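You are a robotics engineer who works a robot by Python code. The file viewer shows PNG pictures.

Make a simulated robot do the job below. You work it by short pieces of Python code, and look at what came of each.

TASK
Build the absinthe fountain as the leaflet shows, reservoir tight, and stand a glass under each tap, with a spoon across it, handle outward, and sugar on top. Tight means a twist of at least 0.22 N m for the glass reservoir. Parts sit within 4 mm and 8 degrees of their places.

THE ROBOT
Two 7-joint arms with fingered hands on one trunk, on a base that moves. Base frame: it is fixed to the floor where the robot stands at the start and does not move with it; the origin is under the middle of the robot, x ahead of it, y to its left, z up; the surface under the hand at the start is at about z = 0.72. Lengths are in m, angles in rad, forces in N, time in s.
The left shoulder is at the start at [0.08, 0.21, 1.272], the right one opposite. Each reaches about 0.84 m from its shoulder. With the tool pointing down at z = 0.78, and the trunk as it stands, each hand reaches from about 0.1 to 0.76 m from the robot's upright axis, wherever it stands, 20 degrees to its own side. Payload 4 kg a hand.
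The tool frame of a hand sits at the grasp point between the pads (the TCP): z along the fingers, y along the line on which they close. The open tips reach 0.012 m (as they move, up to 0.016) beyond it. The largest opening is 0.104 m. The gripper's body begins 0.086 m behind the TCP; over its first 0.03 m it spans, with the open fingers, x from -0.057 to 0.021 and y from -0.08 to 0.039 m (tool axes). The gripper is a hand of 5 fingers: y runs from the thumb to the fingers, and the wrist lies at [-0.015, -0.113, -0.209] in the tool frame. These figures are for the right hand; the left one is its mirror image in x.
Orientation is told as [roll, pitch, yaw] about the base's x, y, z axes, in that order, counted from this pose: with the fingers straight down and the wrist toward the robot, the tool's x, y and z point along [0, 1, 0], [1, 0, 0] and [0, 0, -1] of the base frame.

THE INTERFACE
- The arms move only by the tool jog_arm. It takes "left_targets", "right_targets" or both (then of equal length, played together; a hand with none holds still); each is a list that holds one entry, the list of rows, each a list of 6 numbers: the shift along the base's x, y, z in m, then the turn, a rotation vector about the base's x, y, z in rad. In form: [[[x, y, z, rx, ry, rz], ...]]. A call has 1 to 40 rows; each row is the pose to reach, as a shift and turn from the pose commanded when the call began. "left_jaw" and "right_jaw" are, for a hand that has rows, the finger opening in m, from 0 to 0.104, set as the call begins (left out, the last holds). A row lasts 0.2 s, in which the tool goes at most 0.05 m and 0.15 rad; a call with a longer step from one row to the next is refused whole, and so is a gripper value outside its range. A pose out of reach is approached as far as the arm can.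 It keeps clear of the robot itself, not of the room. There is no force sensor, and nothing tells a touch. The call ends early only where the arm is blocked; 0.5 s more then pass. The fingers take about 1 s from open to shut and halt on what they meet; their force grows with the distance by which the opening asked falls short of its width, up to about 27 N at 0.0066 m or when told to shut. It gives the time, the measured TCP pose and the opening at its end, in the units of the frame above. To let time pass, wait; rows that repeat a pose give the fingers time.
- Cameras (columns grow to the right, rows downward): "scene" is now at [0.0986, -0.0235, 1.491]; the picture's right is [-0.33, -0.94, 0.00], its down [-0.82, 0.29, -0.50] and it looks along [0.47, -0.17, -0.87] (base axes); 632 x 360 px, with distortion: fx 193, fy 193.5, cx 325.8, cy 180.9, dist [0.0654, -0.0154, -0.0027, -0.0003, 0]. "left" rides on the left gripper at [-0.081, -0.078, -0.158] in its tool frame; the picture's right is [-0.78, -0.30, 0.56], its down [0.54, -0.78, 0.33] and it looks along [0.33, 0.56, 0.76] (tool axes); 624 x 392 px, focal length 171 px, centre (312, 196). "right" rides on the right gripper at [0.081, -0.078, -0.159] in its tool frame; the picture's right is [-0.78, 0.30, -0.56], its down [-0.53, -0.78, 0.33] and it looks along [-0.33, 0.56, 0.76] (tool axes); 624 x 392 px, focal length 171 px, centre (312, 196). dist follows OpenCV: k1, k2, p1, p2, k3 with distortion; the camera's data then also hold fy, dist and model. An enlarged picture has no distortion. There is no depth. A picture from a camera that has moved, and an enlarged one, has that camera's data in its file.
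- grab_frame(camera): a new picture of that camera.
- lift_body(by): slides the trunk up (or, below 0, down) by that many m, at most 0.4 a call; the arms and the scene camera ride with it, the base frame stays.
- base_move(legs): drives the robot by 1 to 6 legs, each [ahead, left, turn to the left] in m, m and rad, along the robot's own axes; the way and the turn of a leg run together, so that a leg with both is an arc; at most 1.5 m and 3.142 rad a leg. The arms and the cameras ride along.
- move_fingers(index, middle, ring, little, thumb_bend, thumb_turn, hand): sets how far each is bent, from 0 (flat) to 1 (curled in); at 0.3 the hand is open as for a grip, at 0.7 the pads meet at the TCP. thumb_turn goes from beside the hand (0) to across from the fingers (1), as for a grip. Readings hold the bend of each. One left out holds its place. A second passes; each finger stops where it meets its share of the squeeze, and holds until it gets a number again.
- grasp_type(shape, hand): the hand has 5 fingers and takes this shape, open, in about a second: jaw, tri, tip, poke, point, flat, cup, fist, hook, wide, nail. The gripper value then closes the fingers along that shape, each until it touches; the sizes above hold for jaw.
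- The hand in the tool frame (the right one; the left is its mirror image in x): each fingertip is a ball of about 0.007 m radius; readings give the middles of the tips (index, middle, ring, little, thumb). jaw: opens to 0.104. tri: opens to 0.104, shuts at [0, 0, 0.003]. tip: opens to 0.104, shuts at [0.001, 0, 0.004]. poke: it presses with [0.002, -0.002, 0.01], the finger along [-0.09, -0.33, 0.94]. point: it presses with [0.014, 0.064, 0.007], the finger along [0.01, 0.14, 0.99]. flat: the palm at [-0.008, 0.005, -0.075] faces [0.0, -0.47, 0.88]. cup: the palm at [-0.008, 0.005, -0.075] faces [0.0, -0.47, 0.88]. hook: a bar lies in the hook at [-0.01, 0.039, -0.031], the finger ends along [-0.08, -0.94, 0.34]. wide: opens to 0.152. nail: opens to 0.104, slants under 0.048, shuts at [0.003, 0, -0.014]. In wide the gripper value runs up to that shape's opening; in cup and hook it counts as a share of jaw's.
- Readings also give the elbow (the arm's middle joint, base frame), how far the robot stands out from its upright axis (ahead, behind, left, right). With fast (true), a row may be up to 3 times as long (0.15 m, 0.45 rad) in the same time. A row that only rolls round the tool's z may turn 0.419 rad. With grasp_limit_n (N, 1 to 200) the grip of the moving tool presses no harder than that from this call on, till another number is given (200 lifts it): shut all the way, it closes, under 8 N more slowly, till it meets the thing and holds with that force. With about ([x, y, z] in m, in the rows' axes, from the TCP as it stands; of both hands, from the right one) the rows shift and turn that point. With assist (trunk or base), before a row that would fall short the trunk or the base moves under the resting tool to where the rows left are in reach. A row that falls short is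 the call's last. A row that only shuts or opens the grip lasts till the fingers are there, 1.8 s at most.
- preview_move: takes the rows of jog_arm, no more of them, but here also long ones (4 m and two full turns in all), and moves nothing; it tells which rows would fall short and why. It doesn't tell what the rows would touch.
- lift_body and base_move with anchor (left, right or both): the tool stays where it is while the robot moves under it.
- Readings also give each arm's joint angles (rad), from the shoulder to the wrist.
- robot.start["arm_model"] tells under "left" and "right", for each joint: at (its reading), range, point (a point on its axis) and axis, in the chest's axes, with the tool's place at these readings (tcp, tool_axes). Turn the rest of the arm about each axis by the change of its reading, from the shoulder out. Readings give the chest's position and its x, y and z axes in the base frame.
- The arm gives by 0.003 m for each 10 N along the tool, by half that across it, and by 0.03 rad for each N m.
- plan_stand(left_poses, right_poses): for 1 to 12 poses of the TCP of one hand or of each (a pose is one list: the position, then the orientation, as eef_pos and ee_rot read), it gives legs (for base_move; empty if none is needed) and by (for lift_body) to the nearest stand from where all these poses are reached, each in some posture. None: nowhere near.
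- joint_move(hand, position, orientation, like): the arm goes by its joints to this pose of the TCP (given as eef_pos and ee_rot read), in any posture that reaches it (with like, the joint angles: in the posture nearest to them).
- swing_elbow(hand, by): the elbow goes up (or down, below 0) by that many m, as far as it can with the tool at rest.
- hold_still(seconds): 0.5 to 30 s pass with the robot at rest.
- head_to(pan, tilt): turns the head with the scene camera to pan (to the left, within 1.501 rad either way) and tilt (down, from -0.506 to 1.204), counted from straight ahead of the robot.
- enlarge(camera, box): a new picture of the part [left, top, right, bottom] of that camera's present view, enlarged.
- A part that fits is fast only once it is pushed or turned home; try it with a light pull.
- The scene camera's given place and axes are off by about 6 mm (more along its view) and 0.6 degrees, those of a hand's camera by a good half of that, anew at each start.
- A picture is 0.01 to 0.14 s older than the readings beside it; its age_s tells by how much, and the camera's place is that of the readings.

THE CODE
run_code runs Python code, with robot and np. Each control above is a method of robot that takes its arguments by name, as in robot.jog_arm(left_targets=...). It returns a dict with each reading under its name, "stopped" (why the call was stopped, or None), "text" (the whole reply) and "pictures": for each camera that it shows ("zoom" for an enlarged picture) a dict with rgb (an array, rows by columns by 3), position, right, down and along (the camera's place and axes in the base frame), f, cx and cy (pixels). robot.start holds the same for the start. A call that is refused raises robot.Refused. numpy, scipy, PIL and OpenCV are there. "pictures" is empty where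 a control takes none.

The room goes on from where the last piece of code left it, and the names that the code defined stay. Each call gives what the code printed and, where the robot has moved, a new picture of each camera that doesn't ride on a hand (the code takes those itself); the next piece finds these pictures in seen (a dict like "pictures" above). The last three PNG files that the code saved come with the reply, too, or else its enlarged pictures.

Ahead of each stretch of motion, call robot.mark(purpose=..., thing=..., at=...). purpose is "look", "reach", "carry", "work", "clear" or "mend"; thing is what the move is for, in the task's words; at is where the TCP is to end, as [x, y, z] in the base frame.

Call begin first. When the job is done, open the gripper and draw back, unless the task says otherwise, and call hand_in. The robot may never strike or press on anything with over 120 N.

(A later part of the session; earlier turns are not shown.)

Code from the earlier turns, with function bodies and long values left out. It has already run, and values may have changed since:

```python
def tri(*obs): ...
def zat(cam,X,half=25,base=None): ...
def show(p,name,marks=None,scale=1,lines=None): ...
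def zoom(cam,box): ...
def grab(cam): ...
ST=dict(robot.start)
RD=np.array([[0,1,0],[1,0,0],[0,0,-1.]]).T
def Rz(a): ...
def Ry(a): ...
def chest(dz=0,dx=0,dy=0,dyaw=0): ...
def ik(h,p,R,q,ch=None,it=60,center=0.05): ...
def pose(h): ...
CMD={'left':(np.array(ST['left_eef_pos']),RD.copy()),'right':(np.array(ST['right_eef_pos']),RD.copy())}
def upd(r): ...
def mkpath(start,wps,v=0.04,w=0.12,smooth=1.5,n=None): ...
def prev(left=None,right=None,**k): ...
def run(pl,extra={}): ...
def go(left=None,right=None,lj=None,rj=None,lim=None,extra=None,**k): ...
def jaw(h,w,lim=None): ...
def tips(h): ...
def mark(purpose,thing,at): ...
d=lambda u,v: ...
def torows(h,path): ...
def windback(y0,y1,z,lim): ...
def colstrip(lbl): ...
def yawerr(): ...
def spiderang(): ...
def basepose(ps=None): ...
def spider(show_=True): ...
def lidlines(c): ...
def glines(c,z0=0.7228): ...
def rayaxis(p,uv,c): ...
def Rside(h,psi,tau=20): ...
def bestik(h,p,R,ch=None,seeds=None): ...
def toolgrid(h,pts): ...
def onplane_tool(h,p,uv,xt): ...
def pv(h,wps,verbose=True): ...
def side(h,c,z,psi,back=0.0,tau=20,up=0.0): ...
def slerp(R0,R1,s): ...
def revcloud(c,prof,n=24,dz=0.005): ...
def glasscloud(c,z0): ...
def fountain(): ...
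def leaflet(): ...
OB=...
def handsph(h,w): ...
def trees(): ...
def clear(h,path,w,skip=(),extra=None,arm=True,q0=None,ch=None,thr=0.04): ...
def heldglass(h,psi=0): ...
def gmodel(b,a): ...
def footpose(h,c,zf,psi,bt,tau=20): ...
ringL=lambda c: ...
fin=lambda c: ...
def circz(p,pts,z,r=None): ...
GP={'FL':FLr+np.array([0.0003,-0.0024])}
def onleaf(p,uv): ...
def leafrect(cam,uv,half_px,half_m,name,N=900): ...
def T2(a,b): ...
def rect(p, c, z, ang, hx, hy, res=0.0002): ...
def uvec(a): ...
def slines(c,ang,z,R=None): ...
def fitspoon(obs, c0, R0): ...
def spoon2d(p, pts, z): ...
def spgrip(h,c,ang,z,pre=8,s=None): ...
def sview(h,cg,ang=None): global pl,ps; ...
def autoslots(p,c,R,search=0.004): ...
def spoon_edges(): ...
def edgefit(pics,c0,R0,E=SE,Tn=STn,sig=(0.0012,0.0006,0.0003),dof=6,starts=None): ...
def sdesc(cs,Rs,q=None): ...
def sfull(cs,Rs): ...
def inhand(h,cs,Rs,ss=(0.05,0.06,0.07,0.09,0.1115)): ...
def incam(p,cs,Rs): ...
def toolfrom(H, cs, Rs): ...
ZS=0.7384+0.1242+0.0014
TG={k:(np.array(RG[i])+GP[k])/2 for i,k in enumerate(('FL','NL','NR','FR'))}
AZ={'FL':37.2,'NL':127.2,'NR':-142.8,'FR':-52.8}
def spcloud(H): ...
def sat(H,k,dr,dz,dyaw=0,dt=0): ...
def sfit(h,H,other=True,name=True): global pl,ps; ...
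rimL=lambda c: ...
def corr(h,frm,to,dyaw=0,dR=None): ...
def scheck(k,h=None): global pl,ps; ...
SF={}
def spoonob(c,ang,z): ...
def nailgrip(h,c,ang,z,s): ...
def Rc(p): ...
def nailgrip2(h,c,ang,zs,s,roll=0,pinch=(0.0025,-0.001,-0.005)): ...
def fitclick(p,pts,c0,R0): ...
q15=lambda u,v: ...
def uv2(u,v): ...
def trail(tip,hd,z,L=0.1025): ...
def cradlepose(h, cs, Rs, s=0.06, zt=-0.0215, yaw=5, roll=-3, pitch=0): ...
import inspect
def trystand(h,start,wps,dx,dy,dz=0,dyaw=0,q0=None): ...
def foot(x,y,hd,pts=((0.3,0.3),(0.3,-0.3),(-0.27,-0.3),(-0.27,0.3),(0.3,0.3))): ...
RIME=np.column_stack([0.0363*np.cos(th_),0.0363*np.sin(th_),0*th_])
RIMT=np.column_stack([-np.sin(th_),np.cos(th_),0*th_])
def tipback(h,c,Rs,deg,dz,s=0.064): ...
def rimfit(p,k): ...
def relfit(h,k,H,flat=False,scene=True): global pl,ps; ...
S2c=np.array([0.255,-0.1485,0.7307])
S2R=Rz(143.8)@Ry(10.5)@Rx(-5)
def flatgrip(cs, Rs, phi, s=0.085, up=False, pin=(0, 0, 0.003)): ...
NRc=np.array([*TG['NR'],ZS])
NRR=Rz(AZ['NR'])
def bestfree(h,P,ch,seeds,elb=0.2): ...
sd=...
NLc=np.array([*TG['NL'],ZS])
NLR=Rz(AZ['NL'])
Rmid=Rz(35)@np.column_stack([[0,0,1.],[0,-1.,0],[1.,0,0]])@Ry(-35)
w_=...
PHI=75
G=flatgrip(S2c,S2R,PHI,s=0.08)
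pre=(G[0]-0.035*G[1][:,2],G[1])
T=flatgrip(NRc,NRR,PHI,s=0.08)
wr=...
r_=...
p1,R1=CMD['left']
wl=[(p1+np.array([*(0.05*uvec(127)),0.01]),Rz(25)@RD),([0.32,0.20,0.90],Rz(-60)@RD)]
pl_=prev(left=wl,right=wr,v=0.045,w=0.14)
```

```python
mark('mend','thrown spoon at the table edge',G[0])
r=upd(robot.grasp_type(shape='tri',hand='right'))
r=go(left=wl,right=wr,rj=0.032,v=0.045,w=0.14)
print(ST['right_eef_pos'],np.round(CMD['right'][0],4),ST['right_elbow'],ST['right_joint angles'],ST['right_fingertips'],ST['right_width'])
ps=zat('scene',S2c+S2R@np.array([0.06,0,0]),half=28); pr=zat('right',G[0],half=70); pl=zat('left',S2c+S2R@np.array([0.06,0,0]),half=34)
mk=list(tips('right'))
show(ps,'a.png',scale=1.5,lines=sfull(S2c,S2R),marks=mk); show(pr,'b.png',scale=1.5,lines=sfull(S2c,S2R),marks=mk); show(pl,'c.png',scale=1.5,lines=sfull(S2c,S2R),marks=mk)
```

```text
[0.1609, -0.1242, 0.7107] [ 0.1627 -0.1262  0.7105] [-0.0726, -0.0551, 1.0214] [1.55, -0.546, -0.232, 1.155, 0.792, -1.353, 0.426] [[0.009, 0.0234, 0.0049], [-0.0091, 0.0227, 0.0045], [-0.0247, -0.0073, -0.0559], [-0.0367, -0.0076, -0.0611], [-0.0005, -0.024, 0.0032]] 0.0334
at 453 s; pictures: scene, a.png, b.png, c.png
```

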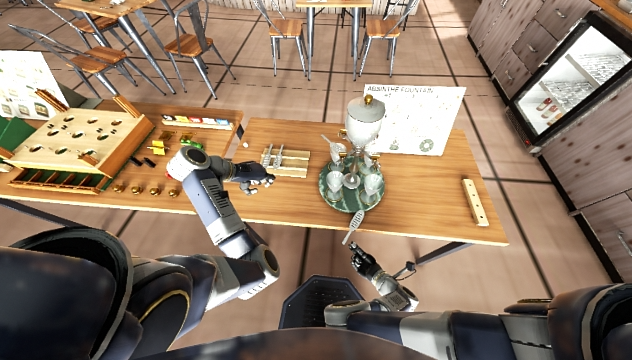

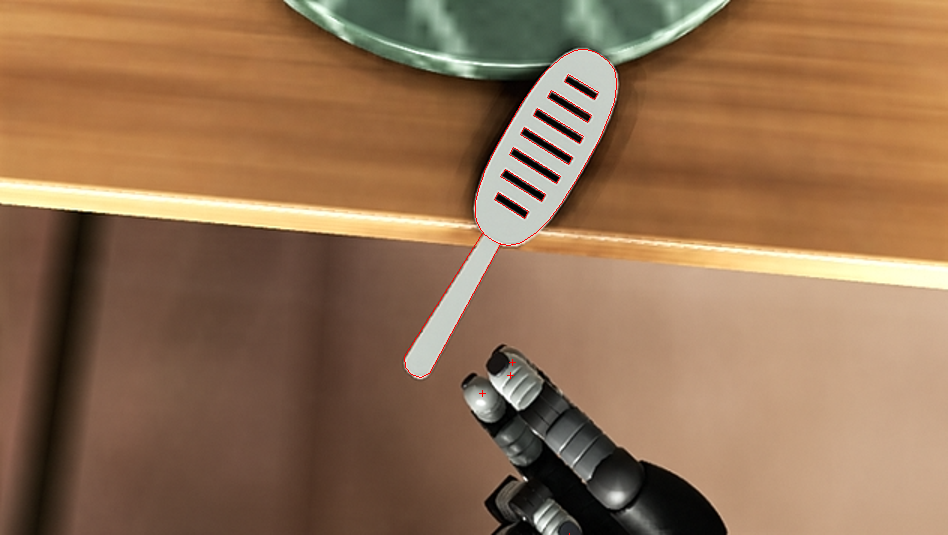

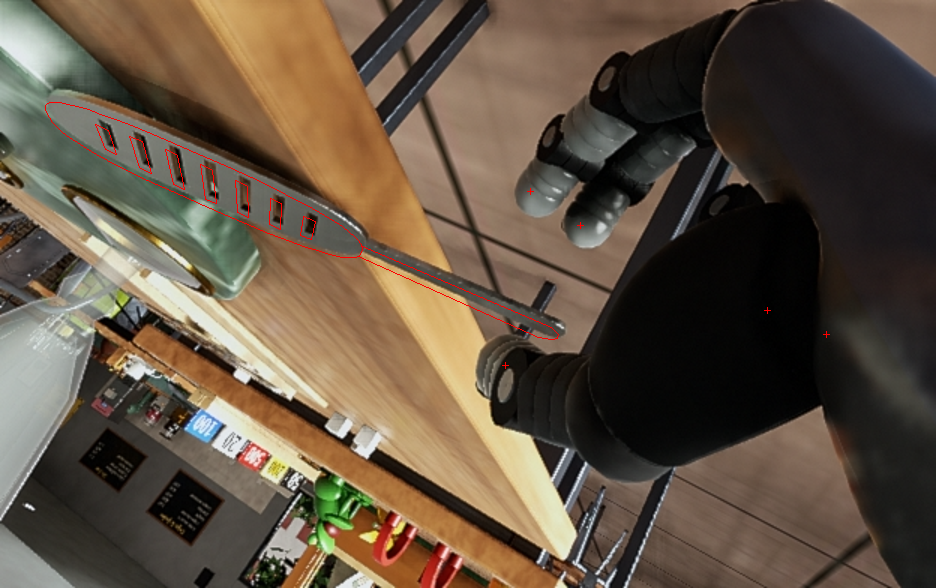

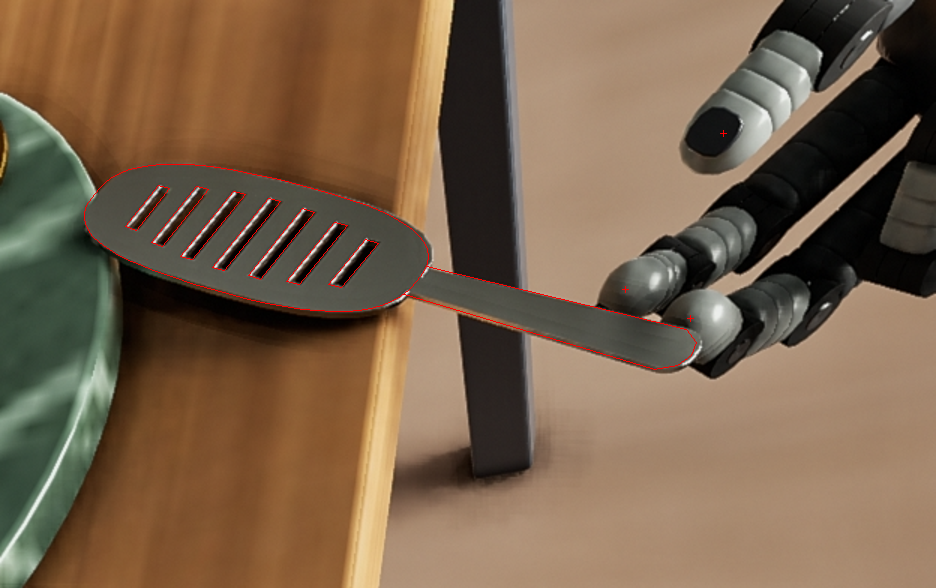

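```python
b,Rb,qb=edgefit([ps,pl],S2c,S2R); sdesc(b,Rb,qb); inhand('right',b,Rb,ss=(0.07,0.08,0.09,0.1115))
b2,Rb2,qb=edgefit([ps,pr],S2c,S2R); sdesc(b2,Rb2,qb); inhand('right',b2,Rb2,ss=(0.07,0.08,0.09,0.1115))
b3,Rb3,qb=edgefit([pr],b2,Rb2); sdesc(b3,Rb3,qb); inhand('right',b3,Rb3,ss=(0.07,0.08,0.09,0.1115))
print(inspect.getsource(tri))
pt,Rt=pose('right')
for nm,obs in (('middle',[(ps,d(483,396)),(pl,d(703,322))]),('middle r',[(ps,d(483,396)),(pr,d(587,224))]),('index',[(pl,d(634,292)),(pr,d(538,193))]),('thumb',[(ps,d(508,369)),(pl,d(718,138))])):
    X=tri(obs); X=X[0] if isinstance(X,tuple) else X
    print(nm,np.round(X,4),np.round(Rt.T@(X-pt)*1000,1))
show(pr,'b.png',scale=1.5,lines=sfull(b2,Rb2))
```

```text
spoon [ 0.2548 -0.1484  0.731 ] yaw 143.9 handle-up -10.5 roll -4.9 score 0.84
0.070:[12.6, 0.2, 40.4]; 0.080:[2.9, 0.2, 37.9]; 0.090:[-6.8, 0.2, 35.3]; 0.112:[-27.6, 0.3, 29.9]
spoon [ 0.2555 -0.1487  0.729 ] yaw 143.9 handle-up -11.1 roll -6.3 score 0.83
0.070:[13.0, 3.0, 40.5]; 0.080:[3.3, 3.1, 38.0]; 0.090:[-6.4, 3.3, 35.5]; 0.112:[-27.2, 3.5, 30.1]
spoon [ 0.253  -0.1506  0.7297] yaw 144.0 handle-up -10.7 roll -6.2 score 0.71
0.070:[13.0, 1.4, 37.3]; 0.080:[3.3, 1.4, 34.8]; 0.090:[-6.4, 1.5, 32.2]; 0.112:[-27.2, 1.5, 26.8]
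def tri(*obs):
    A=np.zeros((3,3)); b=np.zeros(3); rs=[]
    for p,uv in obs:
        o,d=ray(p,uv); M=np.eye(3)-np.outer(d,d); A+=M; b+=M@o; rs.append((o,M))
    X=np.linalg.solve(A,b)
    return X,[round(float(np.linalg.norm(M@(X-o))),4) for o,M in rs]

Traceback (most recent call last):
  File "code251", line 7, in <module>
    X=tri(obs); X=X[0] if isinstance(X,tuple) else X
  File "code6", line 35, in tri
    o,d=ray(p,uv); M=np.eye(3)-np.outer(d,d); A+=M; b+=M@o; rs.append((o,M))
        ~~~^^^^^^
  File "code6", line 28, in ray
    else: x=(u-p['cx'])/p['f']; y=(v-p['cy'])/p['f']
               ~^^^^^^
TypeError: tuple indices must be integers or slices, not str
at 453 s; pictures: none, as the robot has not moved
```

```python
pt,Rt=pose('right')
for nm,obs in (('middle',[(ps,d(483,396)),(pl,d(703,322))]),('middle r',[(ps,d(483,396)),(pr,d(587,224))]),('index',[(pl,d(634,292)),(pr,d(538,193))]),('thumb',[(ps,d(508,369)),(pl,d(718,138))])):
    X,e_=tri(*obs)
    print(nm,np.round(X,4),np.round(Rt.T@(X-pt)*1000,1),e_)
```

```text
middle [ 0.1614 -0.115   0.6862] [-10.5  23.8   3.2] [0.0009, 0.0009]
middle r [ 0.1618 -0.1152  0.6866] [-10.   23.4   3.4] [0.0003, 0.0003]
index [ 0.1732 -0.1279  0.689 ] [ 7.1 23.8  4.2] [0.0, 0.0]
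thumb [ 0.16   -0.1198  0.7353] [ -0.1 -24.5   5.3] [0.0007, 0.0007]
at 453 s; pictures: none, as the robot has not moved
```

```python
p1,R1=CMD['right']
t1=(p1+R1@np.array([0.002,0.0012,0.0343]),R1)
mark('mend','thrown spoon at the table edge',t1[0])
r=go(right=[t1],v=0.015)
ps=zat('scene',S2c+S2R@np.array([0.06,0,0]),half=24); pr=zat('right',G[0],half=70); pl=zat('left',S2c+S2R@np.array([0.06,0,0]),half=34)
b2,Rb2,qb=edgefit([ps,pr],S2c,S2R); sdesc(b2,Rb2,qb); inhand('right',b2,Rb2,ss=(0.07,0.08,0.09,0.1115))
b3,Rb3,qb=edgefit([pr],b2,Rb2); sdesc(b3,Rb3,qb); inhand('right',b3,Rb3,ss=(0.07,0.08,0.09,0.1115))
mk=list(tips('right'))
show(ps,'a.png',scale=1.5,lines=sfull(S2c,S2R),marks=mk); show(pr,'b.png',scale=1.5,lines=sfull(S2c,S2R),marks=mk); show(pl,'c.png',scale=1.5,lines=sfull(S2c,S2R),marks=mk)
```

```text
spoon [ 0.2561 -0.1491  0.7271] yaw 143.8 handle-up -10.7 roll -6.2 score 0.83
0.070:[9.4, 1.8, 6.0]; 0.080:[-0.3, 1.9, 3.6]; 0.090:[-10.0, 1.9, 1.1]; 0.112:[-30.8, 2.0, -4.3]
spoon [ 0.255  -0.15    0.7275] yaw 143.7 handle-up -10.6 roll -6.0 score 0.75
0.070:[9.4, 1.2, 4.7]; 0.080:[-0.3, 1.2, 2.3]; 0.090:[-10.0, 1.2, -0.2]; 0.112:[-30.8, 1.3, -5.6]
at 455 s; pictures: scene, a.png, b.png, c.png
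```

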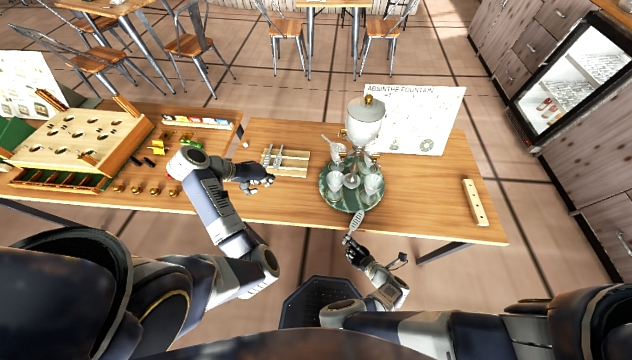

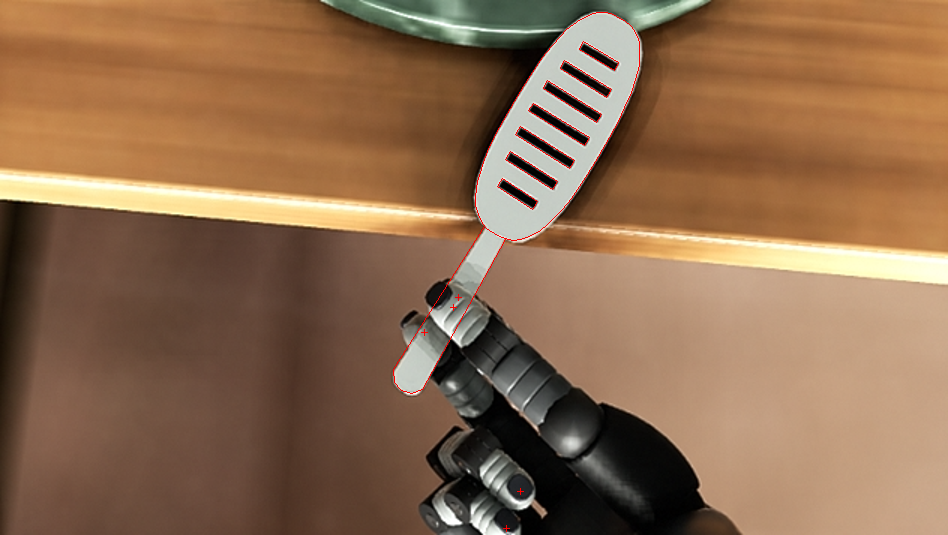

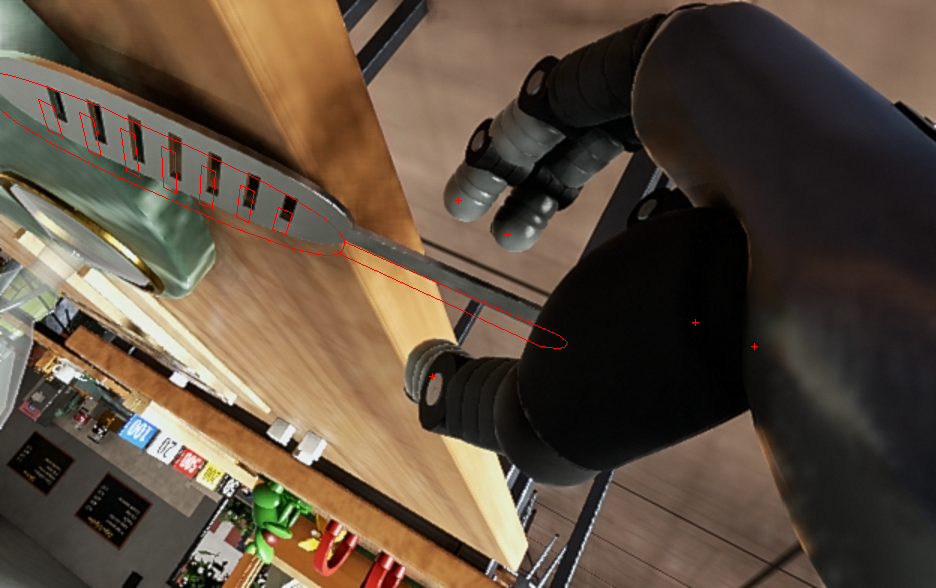

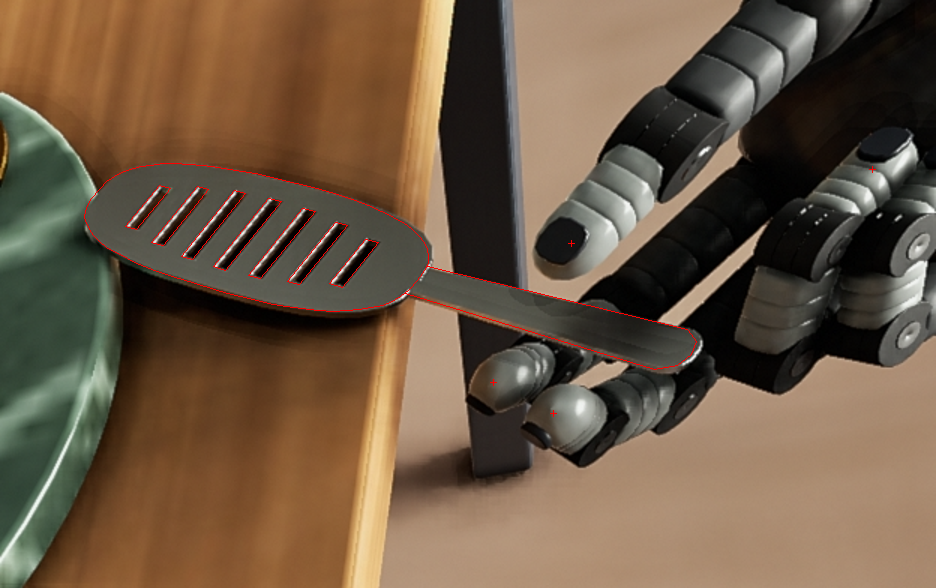

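```python
b,Rb,qb=edgefit([ps,pl],S2c,S2R)
for nm,obs in (('middle',[(ps,d(423,333)),(pl,d(560,414))]),('thumb',[(ps,d(450,303)),(pl,d(567,247))])):
    X,e_=tri(*obs); print(nm,np.round(Rb.T@(X-b)*1000,1),e_)
print(np.round((tips('right')-b)@Rb*1000,1))
```

```text
middle [ 88.5  -3.3 -25.5] [0.0005, 0.0005]
thumb [79.1 -1.4 20.9] [0.0003, 0.0003]
[[ 69.8   1.2 -26.9]
 [ 87.5  -2.9 -26.2]
 [117.7  51.5   3.9]
 [130.7  53.6   4.2]
 [ 79.6   0.3  20.5]]
at 455 s; pictures: none, as the robot has not moved
```

```python
p1,R1=CMD['right']
t1=(p1+Rb@np.array([0,0.0007,0.0024]),R1)
r=go(right=[t1],v=0.01,smooth=0.1)
r=jaw('right',0.0,lim=7)
print(ST['right_width'],ST['right_fingertips'])
ps=zat('scene',S2c+S2R@np.array([0.06,0,0]),half=24); pr=zat('right',G[0],half=70); pl=zat('left',S2c+S2R@np.array([0.06,0,0]),half=34)
b,Rb,qb=edgefit([ps,pl],S2c,S2R); sdesc(b,Rb,qb); inhand('right',b,Rb,ss=(0.07,0.08,0.09,0.1115))
show(ps,'a.png',scale=1.5,lines=sfull(b,Rb)); show(pr,'b.png',scale=1.5); show(pl,'c.png',scale=1.5,lines=sfull(b,Rb))
```

```text
0.0008 [[0.0095, 0.0077, 0.0041], [-0.0097, 0.0054, 0.0042], [-0.0246, -0.007, -0.0563], [-0.0362, -0.0082, -0.0627], [0.0003, -0.0064, 0.0037]]
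spoon [ 0.2543 -0.1488  0.7313] yaw 143.9 handle-up -9.0 roll -8.0 score 0.79
0.070:[8.2, -1.3, 7.2]; 0.080:[-1.5, -1.5, 4.7]; 0.090:[-11.2, -1.7, 2.2]; 0.112:[-32.0, -2.3, -3.2]
at 457 s; pictures: scene, a.png, b.png, c.png
```

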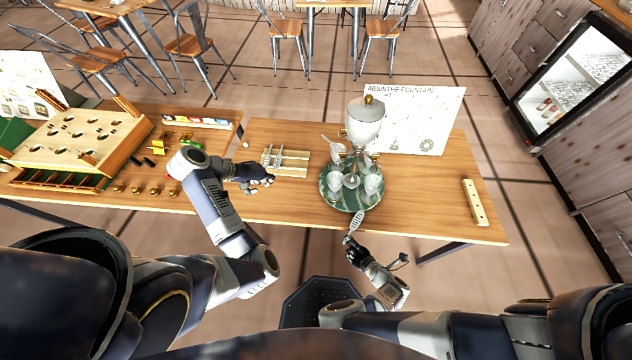

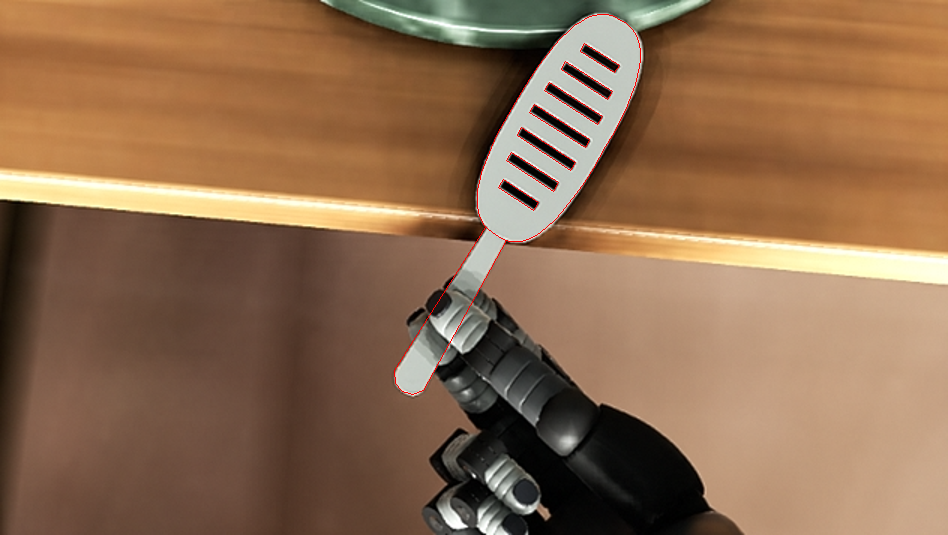

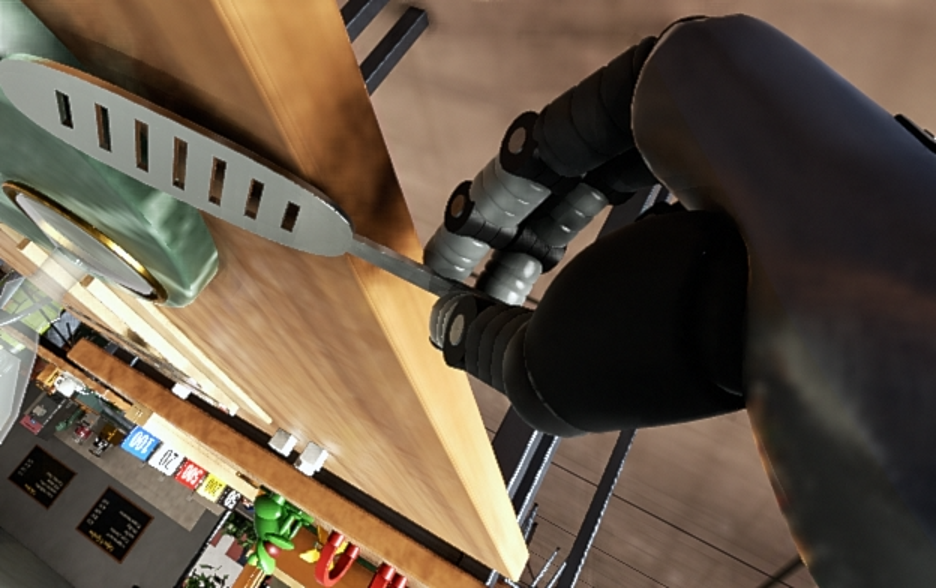

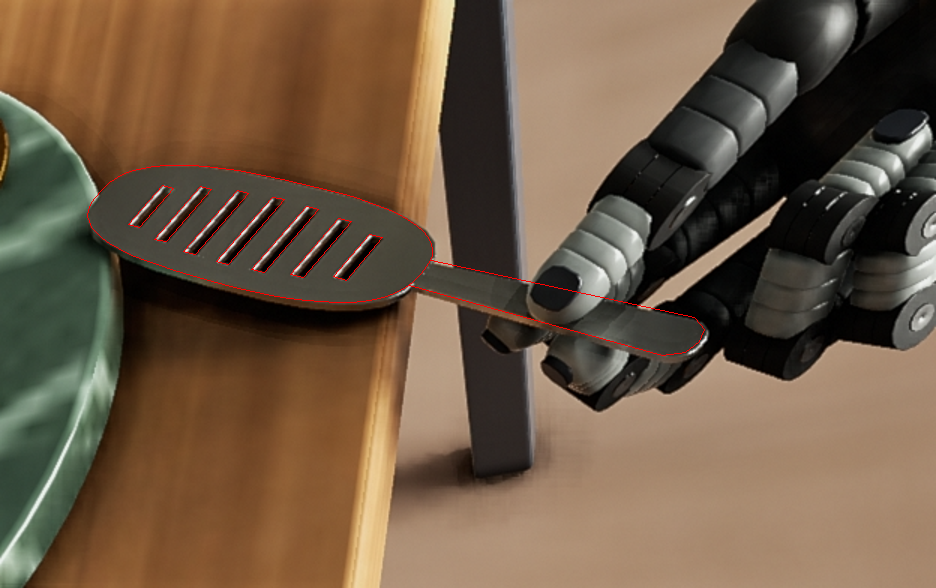

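```python
p1,R1=CMD['right']; pt,Rt=pose('right'); HR=(Rt.T@(b-pt),Rt.T@Rb)
t1=(p1+np.array([0,0,0.025]),R1)
r=go(right=[t1],v=0.01,lim=10)
print(ST['right_width'],ST['right_fingertips'])
pt,Rt=pose('right'); c0=pt+Rt@HR[0]; R0=Rt@HR[1]
ps=zat('scene',c0+R0@np.array([0.04,0,0]),half=24); pr=zat('right',c0+R0@np.array([0.04,0,0]),half=80); pl=zat('left',c0+R0@np.array([0.04,0,0]),half=34)
b,Rb,qb=edgefit([ps,pl],c0,R0,starts=[(0,0,0,0,0,0),(0,0,-4,0,0,0),(0,0,-8,0,0,0)]); sdesc(b,Rb,qb); inhand('right',b,Rb,ss=(0,0.07,0.08,0.09,0.1115))
show(ps,'a.png',scale=1.5,lines=sfull(b,Rb)); show(pr,'b.png',scale=1.5,lines=sfull(b,Rb)); show(pl,'c.png',scale=1.5,lines=sfull(b,Rb))
```

```text
0.0002 [[0.009, 0.0057, 0.0045], [-0.0103, 0.0045, 0.0027], [-0.0254, -0.0057, -0.0655], [-0.0369, -0.0058, -0.0707], [0.0003, -0.0064, 0.0037]]
spoon [ 0.2546 -0.1482  0.7553] yaw 144.7 handle-up -8.2 roll -8.6 score 0.78
0.000:[75.5, 1.0, 25.4]; 0.070:[8.0, -1.6, 6.9]; 0.080:[-1.7, -2.0, 4.3]; 0.090:[-11.3, -2.4, 1.7]; 0.112:[-32.0, -3.2, -4.0]
at 458 s; pictures: scene, a.png, b.png, c.png
```

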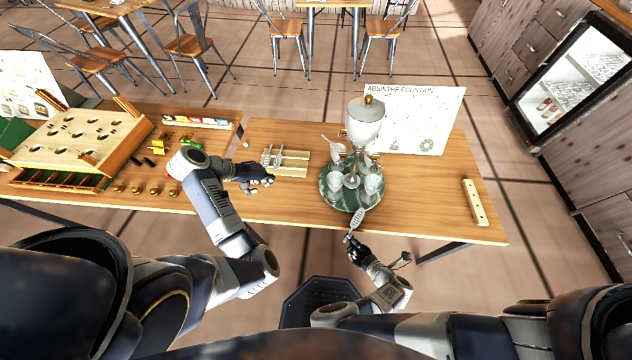

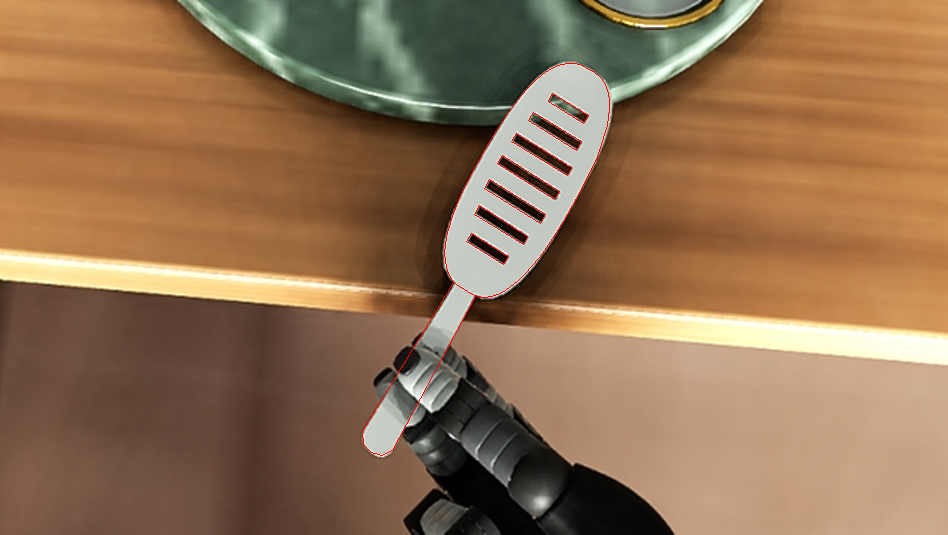

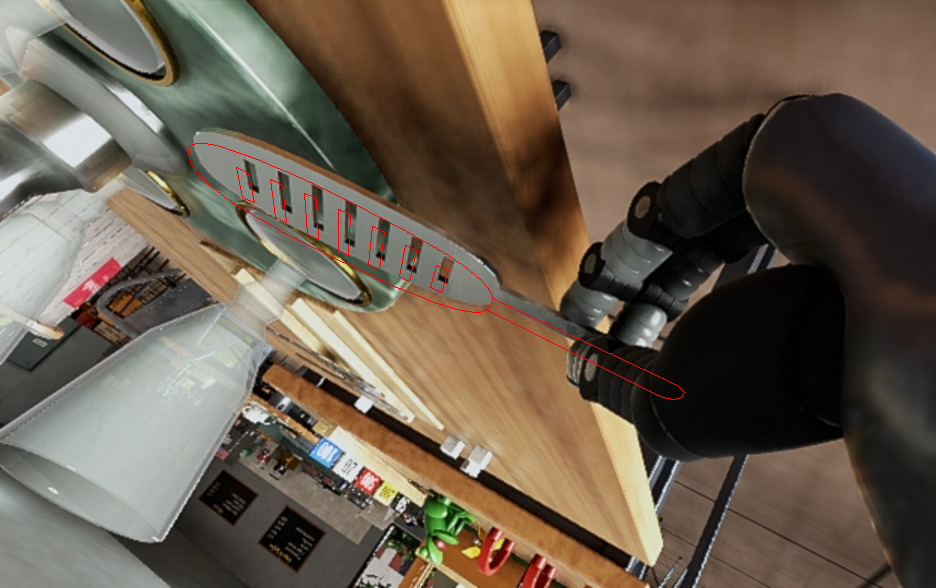

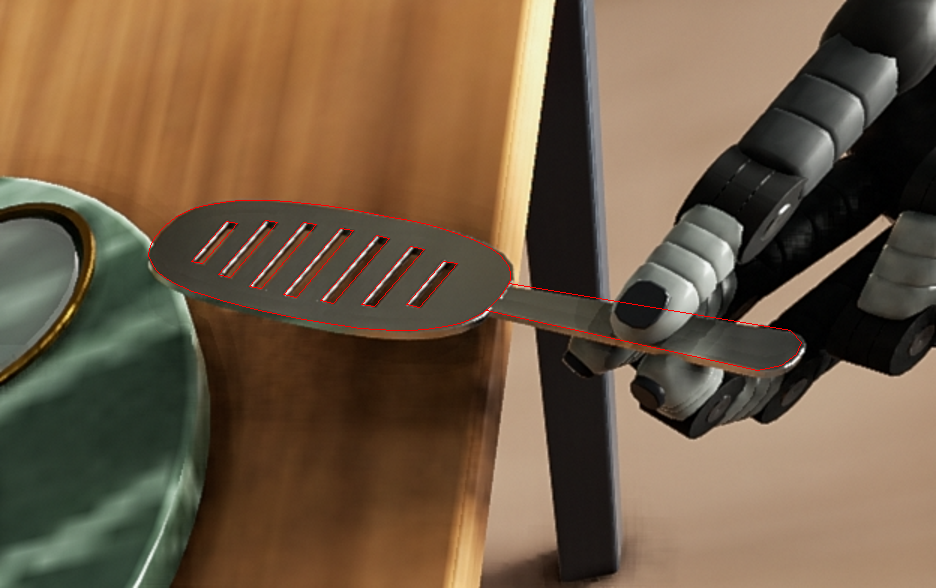

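```python
pt,Rt=pose('right'); HR=(Rt.T@(b-pt),Rt.T@Rb)
wr=[toolfrom(HR,[0.255,-0.16,0.855],Rz(158)@Ry(3)),toolfrom(HR,[0.30,-0.212,0.888],Rz(195)),sat(HR,'NR',0.012,0.018),sat(HR,'NR',0,0.010)]
pl_=prev(right=wr,v=0.03,w=0.11); q_=clear('right',pl_['right'],0.002,extra=spcloud(HR),thr=0.07); print(np.round(q_,2))
```

```text
16 rows: every row is in reach
right fingertips at the last pose, as now bent (base frame): [[0.303, -0.254, 0.866], [0.286, -0.262, 0.866], [0.297, -0.331, 0.88], [0.288, -0.34, 0.879], [0.295, -0.258, 0.878]]
right 16 rows: {'fountain': (40, 'held', 15), 'marble': (32, 'held', 0), 'gD': (8, 'held', 6), 'table': (-25, 'palm', 0)}
[ 0.63  0.98 -1.31  0.52  1.76 -1.71  0.84]
at 458 s; pictures: scene
```

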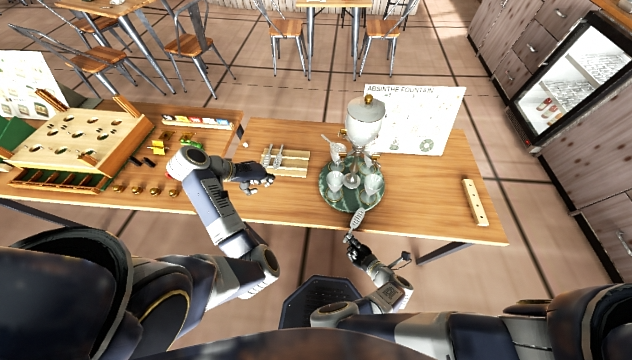

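```python
wr=[toolfrom(HR,[0.248,-0.155,0.885],Rz(156)@Ry(2)),toolfrom(HR,[0.29,-0.222,0.893],Rz(198)),sat(HR,'NR',0.015,0.022),sat(HR,'NR',0,0.011)]
pl_=prev(right=wr,v=0.03,w=0.10); q_=clear('right',pl_['right'][:-2],0.002,extra=spcloud(HR),thr=0.07)
mark('carry','spoon to the near-right glass',wr[-1][0])
r=go(right=wr,v=0.03,w=0.10)
print(ST['right_eef_pos'],np.round(CMD['right'][0],4),ST['right_elbow'],ST['right_joint angles'])
c_,Rc_=relfit('right','NR',HR)
```

```text
18 rows: every row is in reach
right fingertips at the last pose, as now bent (base frame): [[0.303, -0.254, 0.867], [0.286, -0.262, 0.867], [0.297, -0.331, 0.881], [0.288, -0.34, 0.88], [0.295, -0.258, 0.879]]
right 16 rows: {'fountain': (51, 'held', 13), 'marble': (33, 'held', 0), 'gD': (24, 'held', 15), 'table': (-24, 'palm', 0)}
[0.2968, -0.2619, 0.8728] [ 0.2967 -0.2616  0.8726] [0.0686, -0.3889, 1.0711] [0.593, 0.885, -0.918, 0.559, 1.393, -1.813, 0.859]
rim in hand cam off by [-2.3 -7.2  4.5] q 0.40
hand spoon [ 0.3609 -0.2027  0.8694] yaw -143.7 handle-up -1.3 roll -0.3 score 0.78
scene(3)spoon [ 0.3592 -0.2046  0.8694] yaw -144.2 handle-up -1.3 roll -0.3 score 0.37
to target mm [3.8 7.2] z 5.4
0.050:[28.3, 1.6, 12.8]; 0.060:[18.6, 1.5, 10.3]; 0.070:[8.9, 1.3, 7.9]; 0.090:[-10.4, 1.0, 2.9]; 0.112:[-31.3, 0.7, -2.4]
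at 463 s; pictures: scene, a.png, b.png
```

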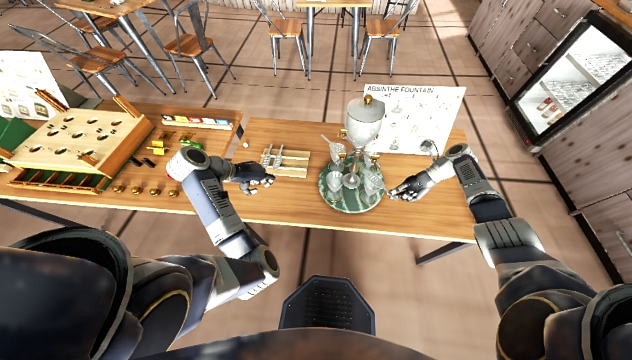

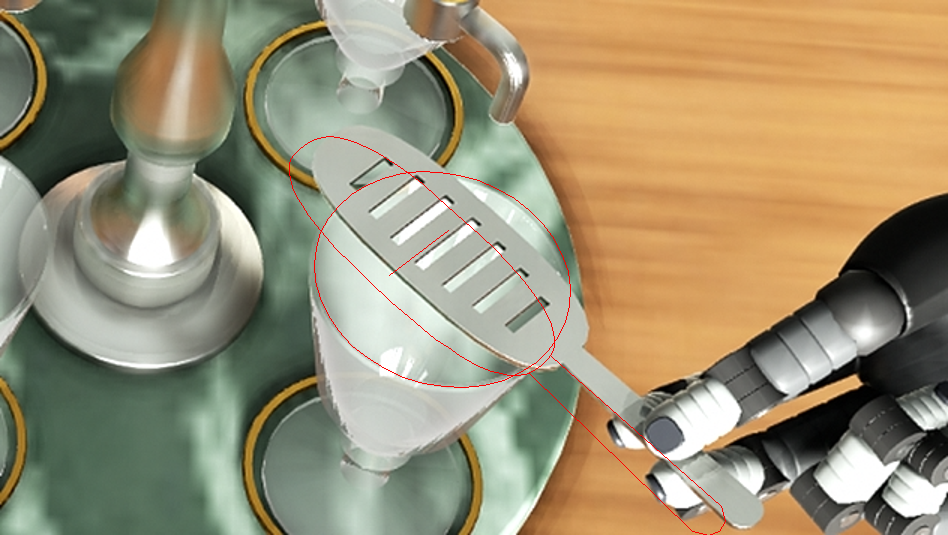

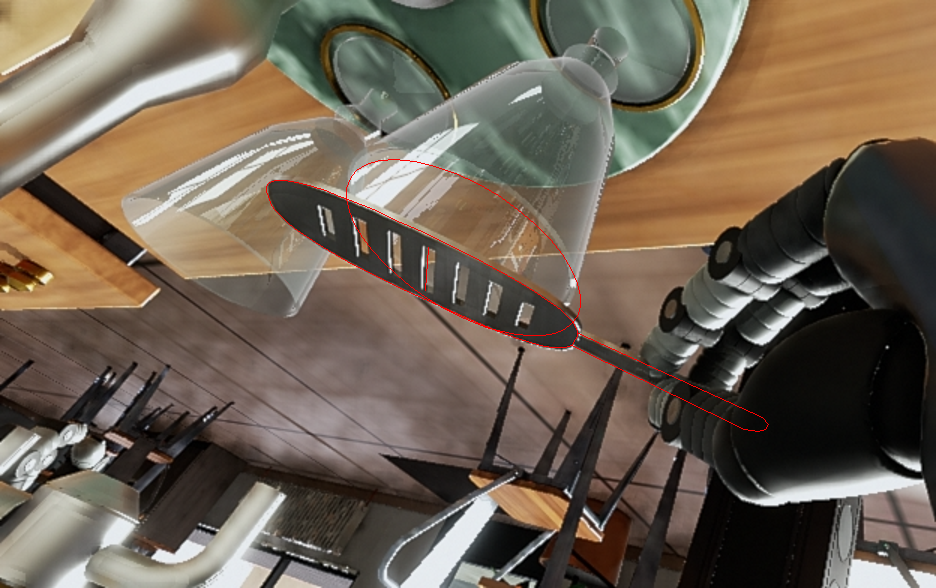

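```python
def rimxy(p,k):
    g0=np.array([*GP[k],0.8626])
    g,_,qg=edgefit([p],g0,np.eye(3),E=RIME,Tn=RIMT,dof=3,sig=(0.001,0.0005,0.0003),starts=[(0,0,0),(1.5,0,0),(-1.5,0,0),(0,1.5,0),(0,-1.5,0)])
    return g-g0,qg
def twofit(h,o,k,H,flat=False):
    global ps,pl
    pt,Rt=pose(h); c0=pt+Rt@H[0]; R0=Rt@H[1]
    if flat: c0=np.array([*TG[k],ZS]); R0=Rz(AZ[k])
    ps=zat('scene',c0+R0@np.array([0.015,0,0]),half=20); pl=zat(o,c0+R0@np.array([0.015,0,0]),half=34)
    P=[]
    for p in (ps,pl):
        dg,qg=rimxy(p,k); print('rim off',np.round(dg*1000,1),'q %.2f'%qg,end='; ')
        p=dict(p); p['position']=np.array(p['position'])-dg; P.append(p)
    ps,pl=P
    c_,Rc_,qc=edgefit(P,c0,R0,starts=[(0,0,0,0,0,0),(0,0,3,0,0,0),(0,0,-3,0,0,0)]); sdesc(c_,Rc_,qc)
    print('to target mm',np.round((c_[:2]-TG[k])*1000,1),'z',round((c_[2]-ZS)*1000,1))
    show(ps,'a.png',scale=1.5,lines=slines(c_,0,c_[2],Rc_)+rimL(GP[k])); show(pl,'b.png',scale=1.5,lines=slines(c_,0,c_[2],Rc_)+rimL(GP[k]))
    return c_,Rc_
c_,Rc_=twofit('right','left','NR',HR)
```

```text
rim off [-0.1  1.9  0. ] q 0.37; rim off [ 1.2 -1.3  0. ] q 0.40; spoon [ 0.3597 -0.2113  0.8759] yaw -143.2 handle-up -1.1 roll -0.1 score 0.74
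to target mm [ 2.6 -1.5] z 11.9
at 463 s; pictures: a.png, b.png
```

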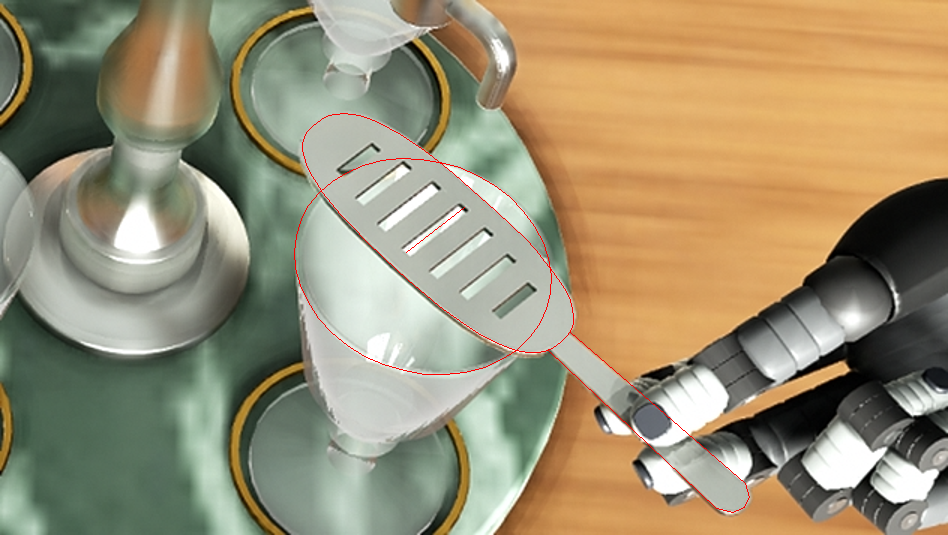

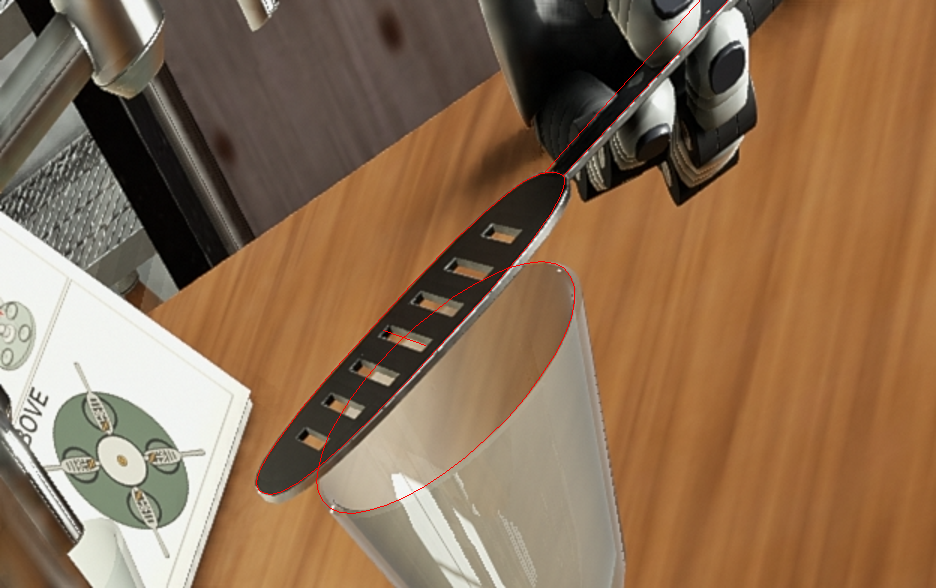

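```python
Rgoal=Rz(AZ['NR'])@Ry(-0.3)
t1=corr('right',c_,[*TG['NR'],0.8660],dR=Rgoal@Rc_.T)
mark('carry','spoon onto the near-right glass',t1[0])
r=go(right=[(t1[0]+[0,0,0.004],t1[1]),t1],v=0.005,w=0.05)
c_,Rc_=twofit('right','left','NR',HR)
```

```text
rim off [-0.5  1.9  0. ] q 0.38; rim off [1.6 0.  0. ] q 0.40; spoon [ 0.356  -0.2097  0.8659] yaw -142.3 handle-up -0.0 roll 0.8 score 0.72
to target mm [-1.1  0.1] z 1.9
at 464 s; pictures: scene, a.png, b.png
```

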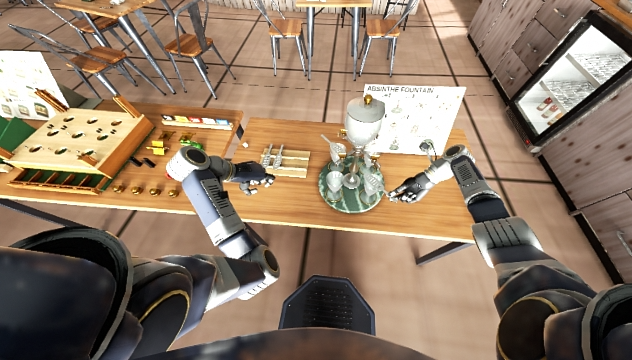

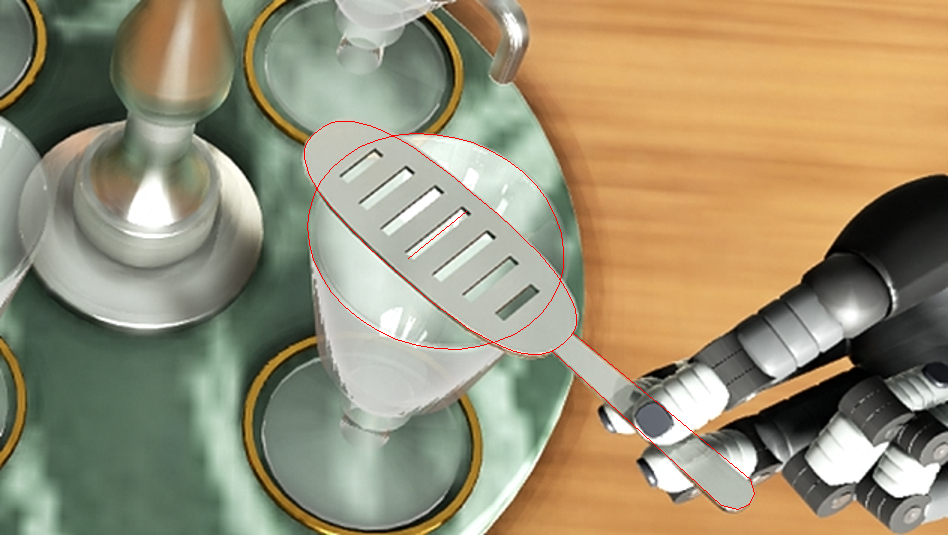

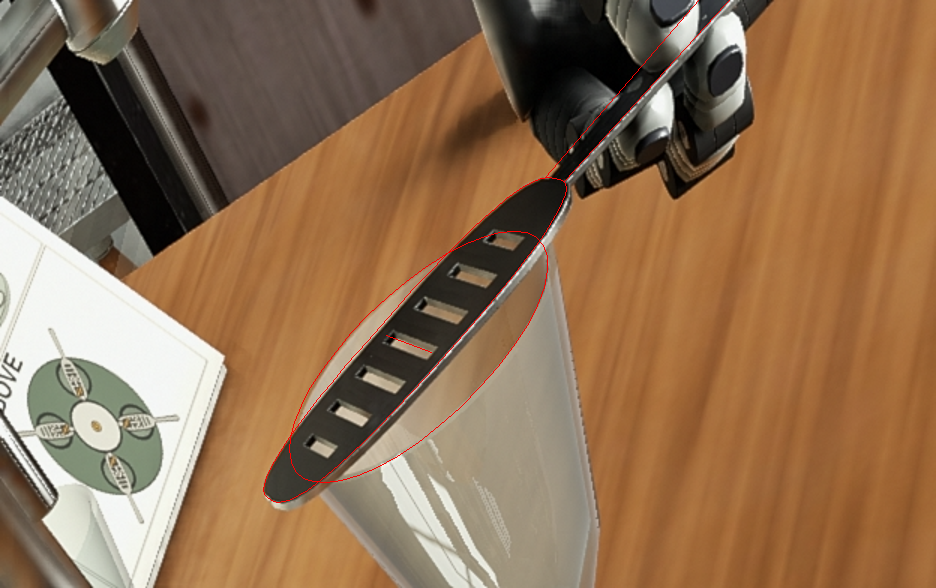

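```python
p1,R1=CMD['right']
mark('clear','spoon on the near-right glass',p1-0.05*R1[:,2])
r=run({'right':[(p1+np.array([0.0004,0,-0.0004]),R1)]},{'grasp_limit_n':2})
r=jaw('right',0.028)
c_,Rc_=twofit('right','left','NR',HR)
```

```text
rim off [-0.5  2.   0. ] q 0.37; rim off [1.7 0.6 0. ] q 0.38; spoon [ 0.3573 -0.211   0.8648] yaw -143.4 handle-up -0.3 roll 0.3 score 0.69
to target mm [ 0.1 -1.1] z 0.8
at 466 s; pictures: scene, a.png, b.png
```

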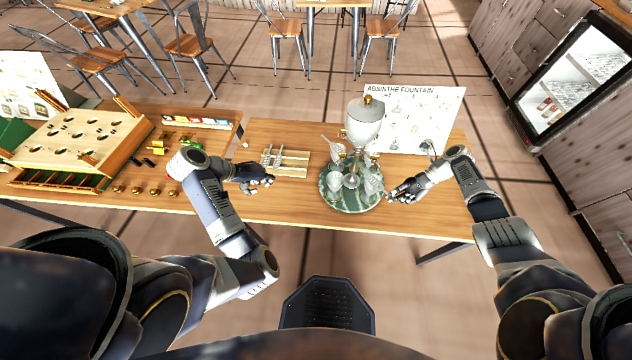

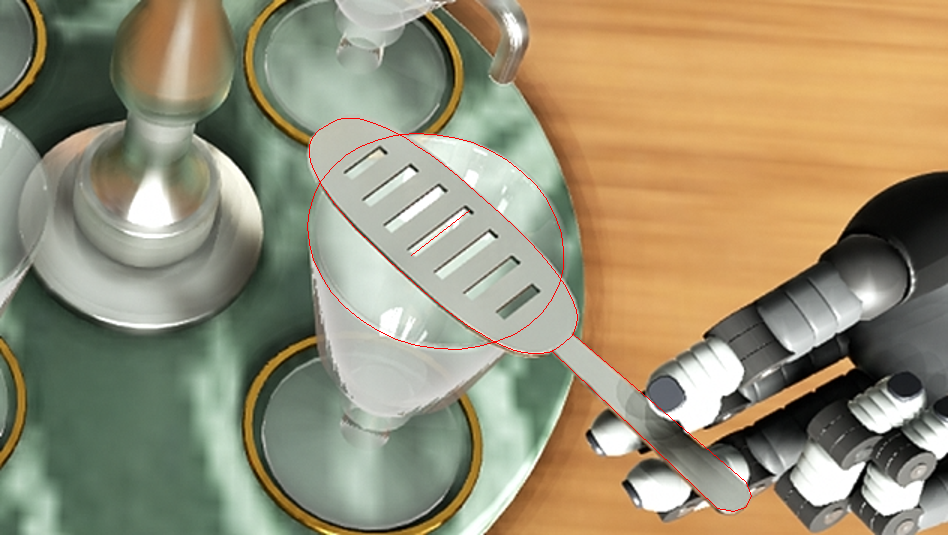

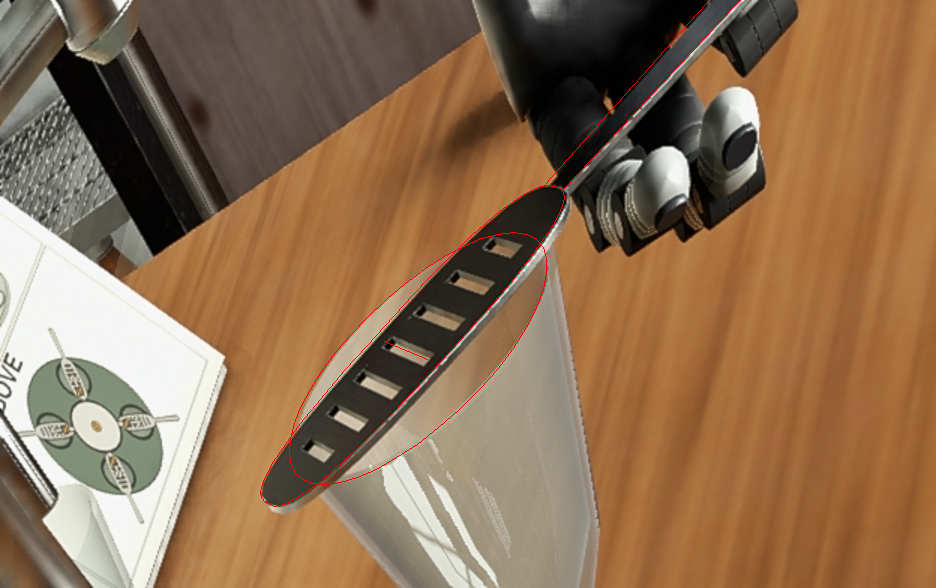

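```python
SF['NR']=(c_[:2].copy(),-143.4) if isinstance(SF['FL'],tuple) else None
print(SF); print(list(OB))
p=grab('scene'); z1=zoom('scene',[150,170,420,340]); show(z1,'a.png',scale=2)
pl=grab('left'); show(pl,'b.png',scale=2)
```

```text
{'FL': (array([ 0.5255, -0.0852,  0.864 ]), array([[ 0.7847, -0.6198,  0.    ],
       [ 0.6198,  0.7847,  0.    ],
       [ 0.    ,  0.    ,  1.    ]])), 'NR': (array([ 0.3573, -0.211 ]), -143.4)}
['fountain', 'leaflet', 'marble', 'gA', 'gB', 'gC', 'gD', 'sFL']
at 466 s; pictures: a.png, b.png
```

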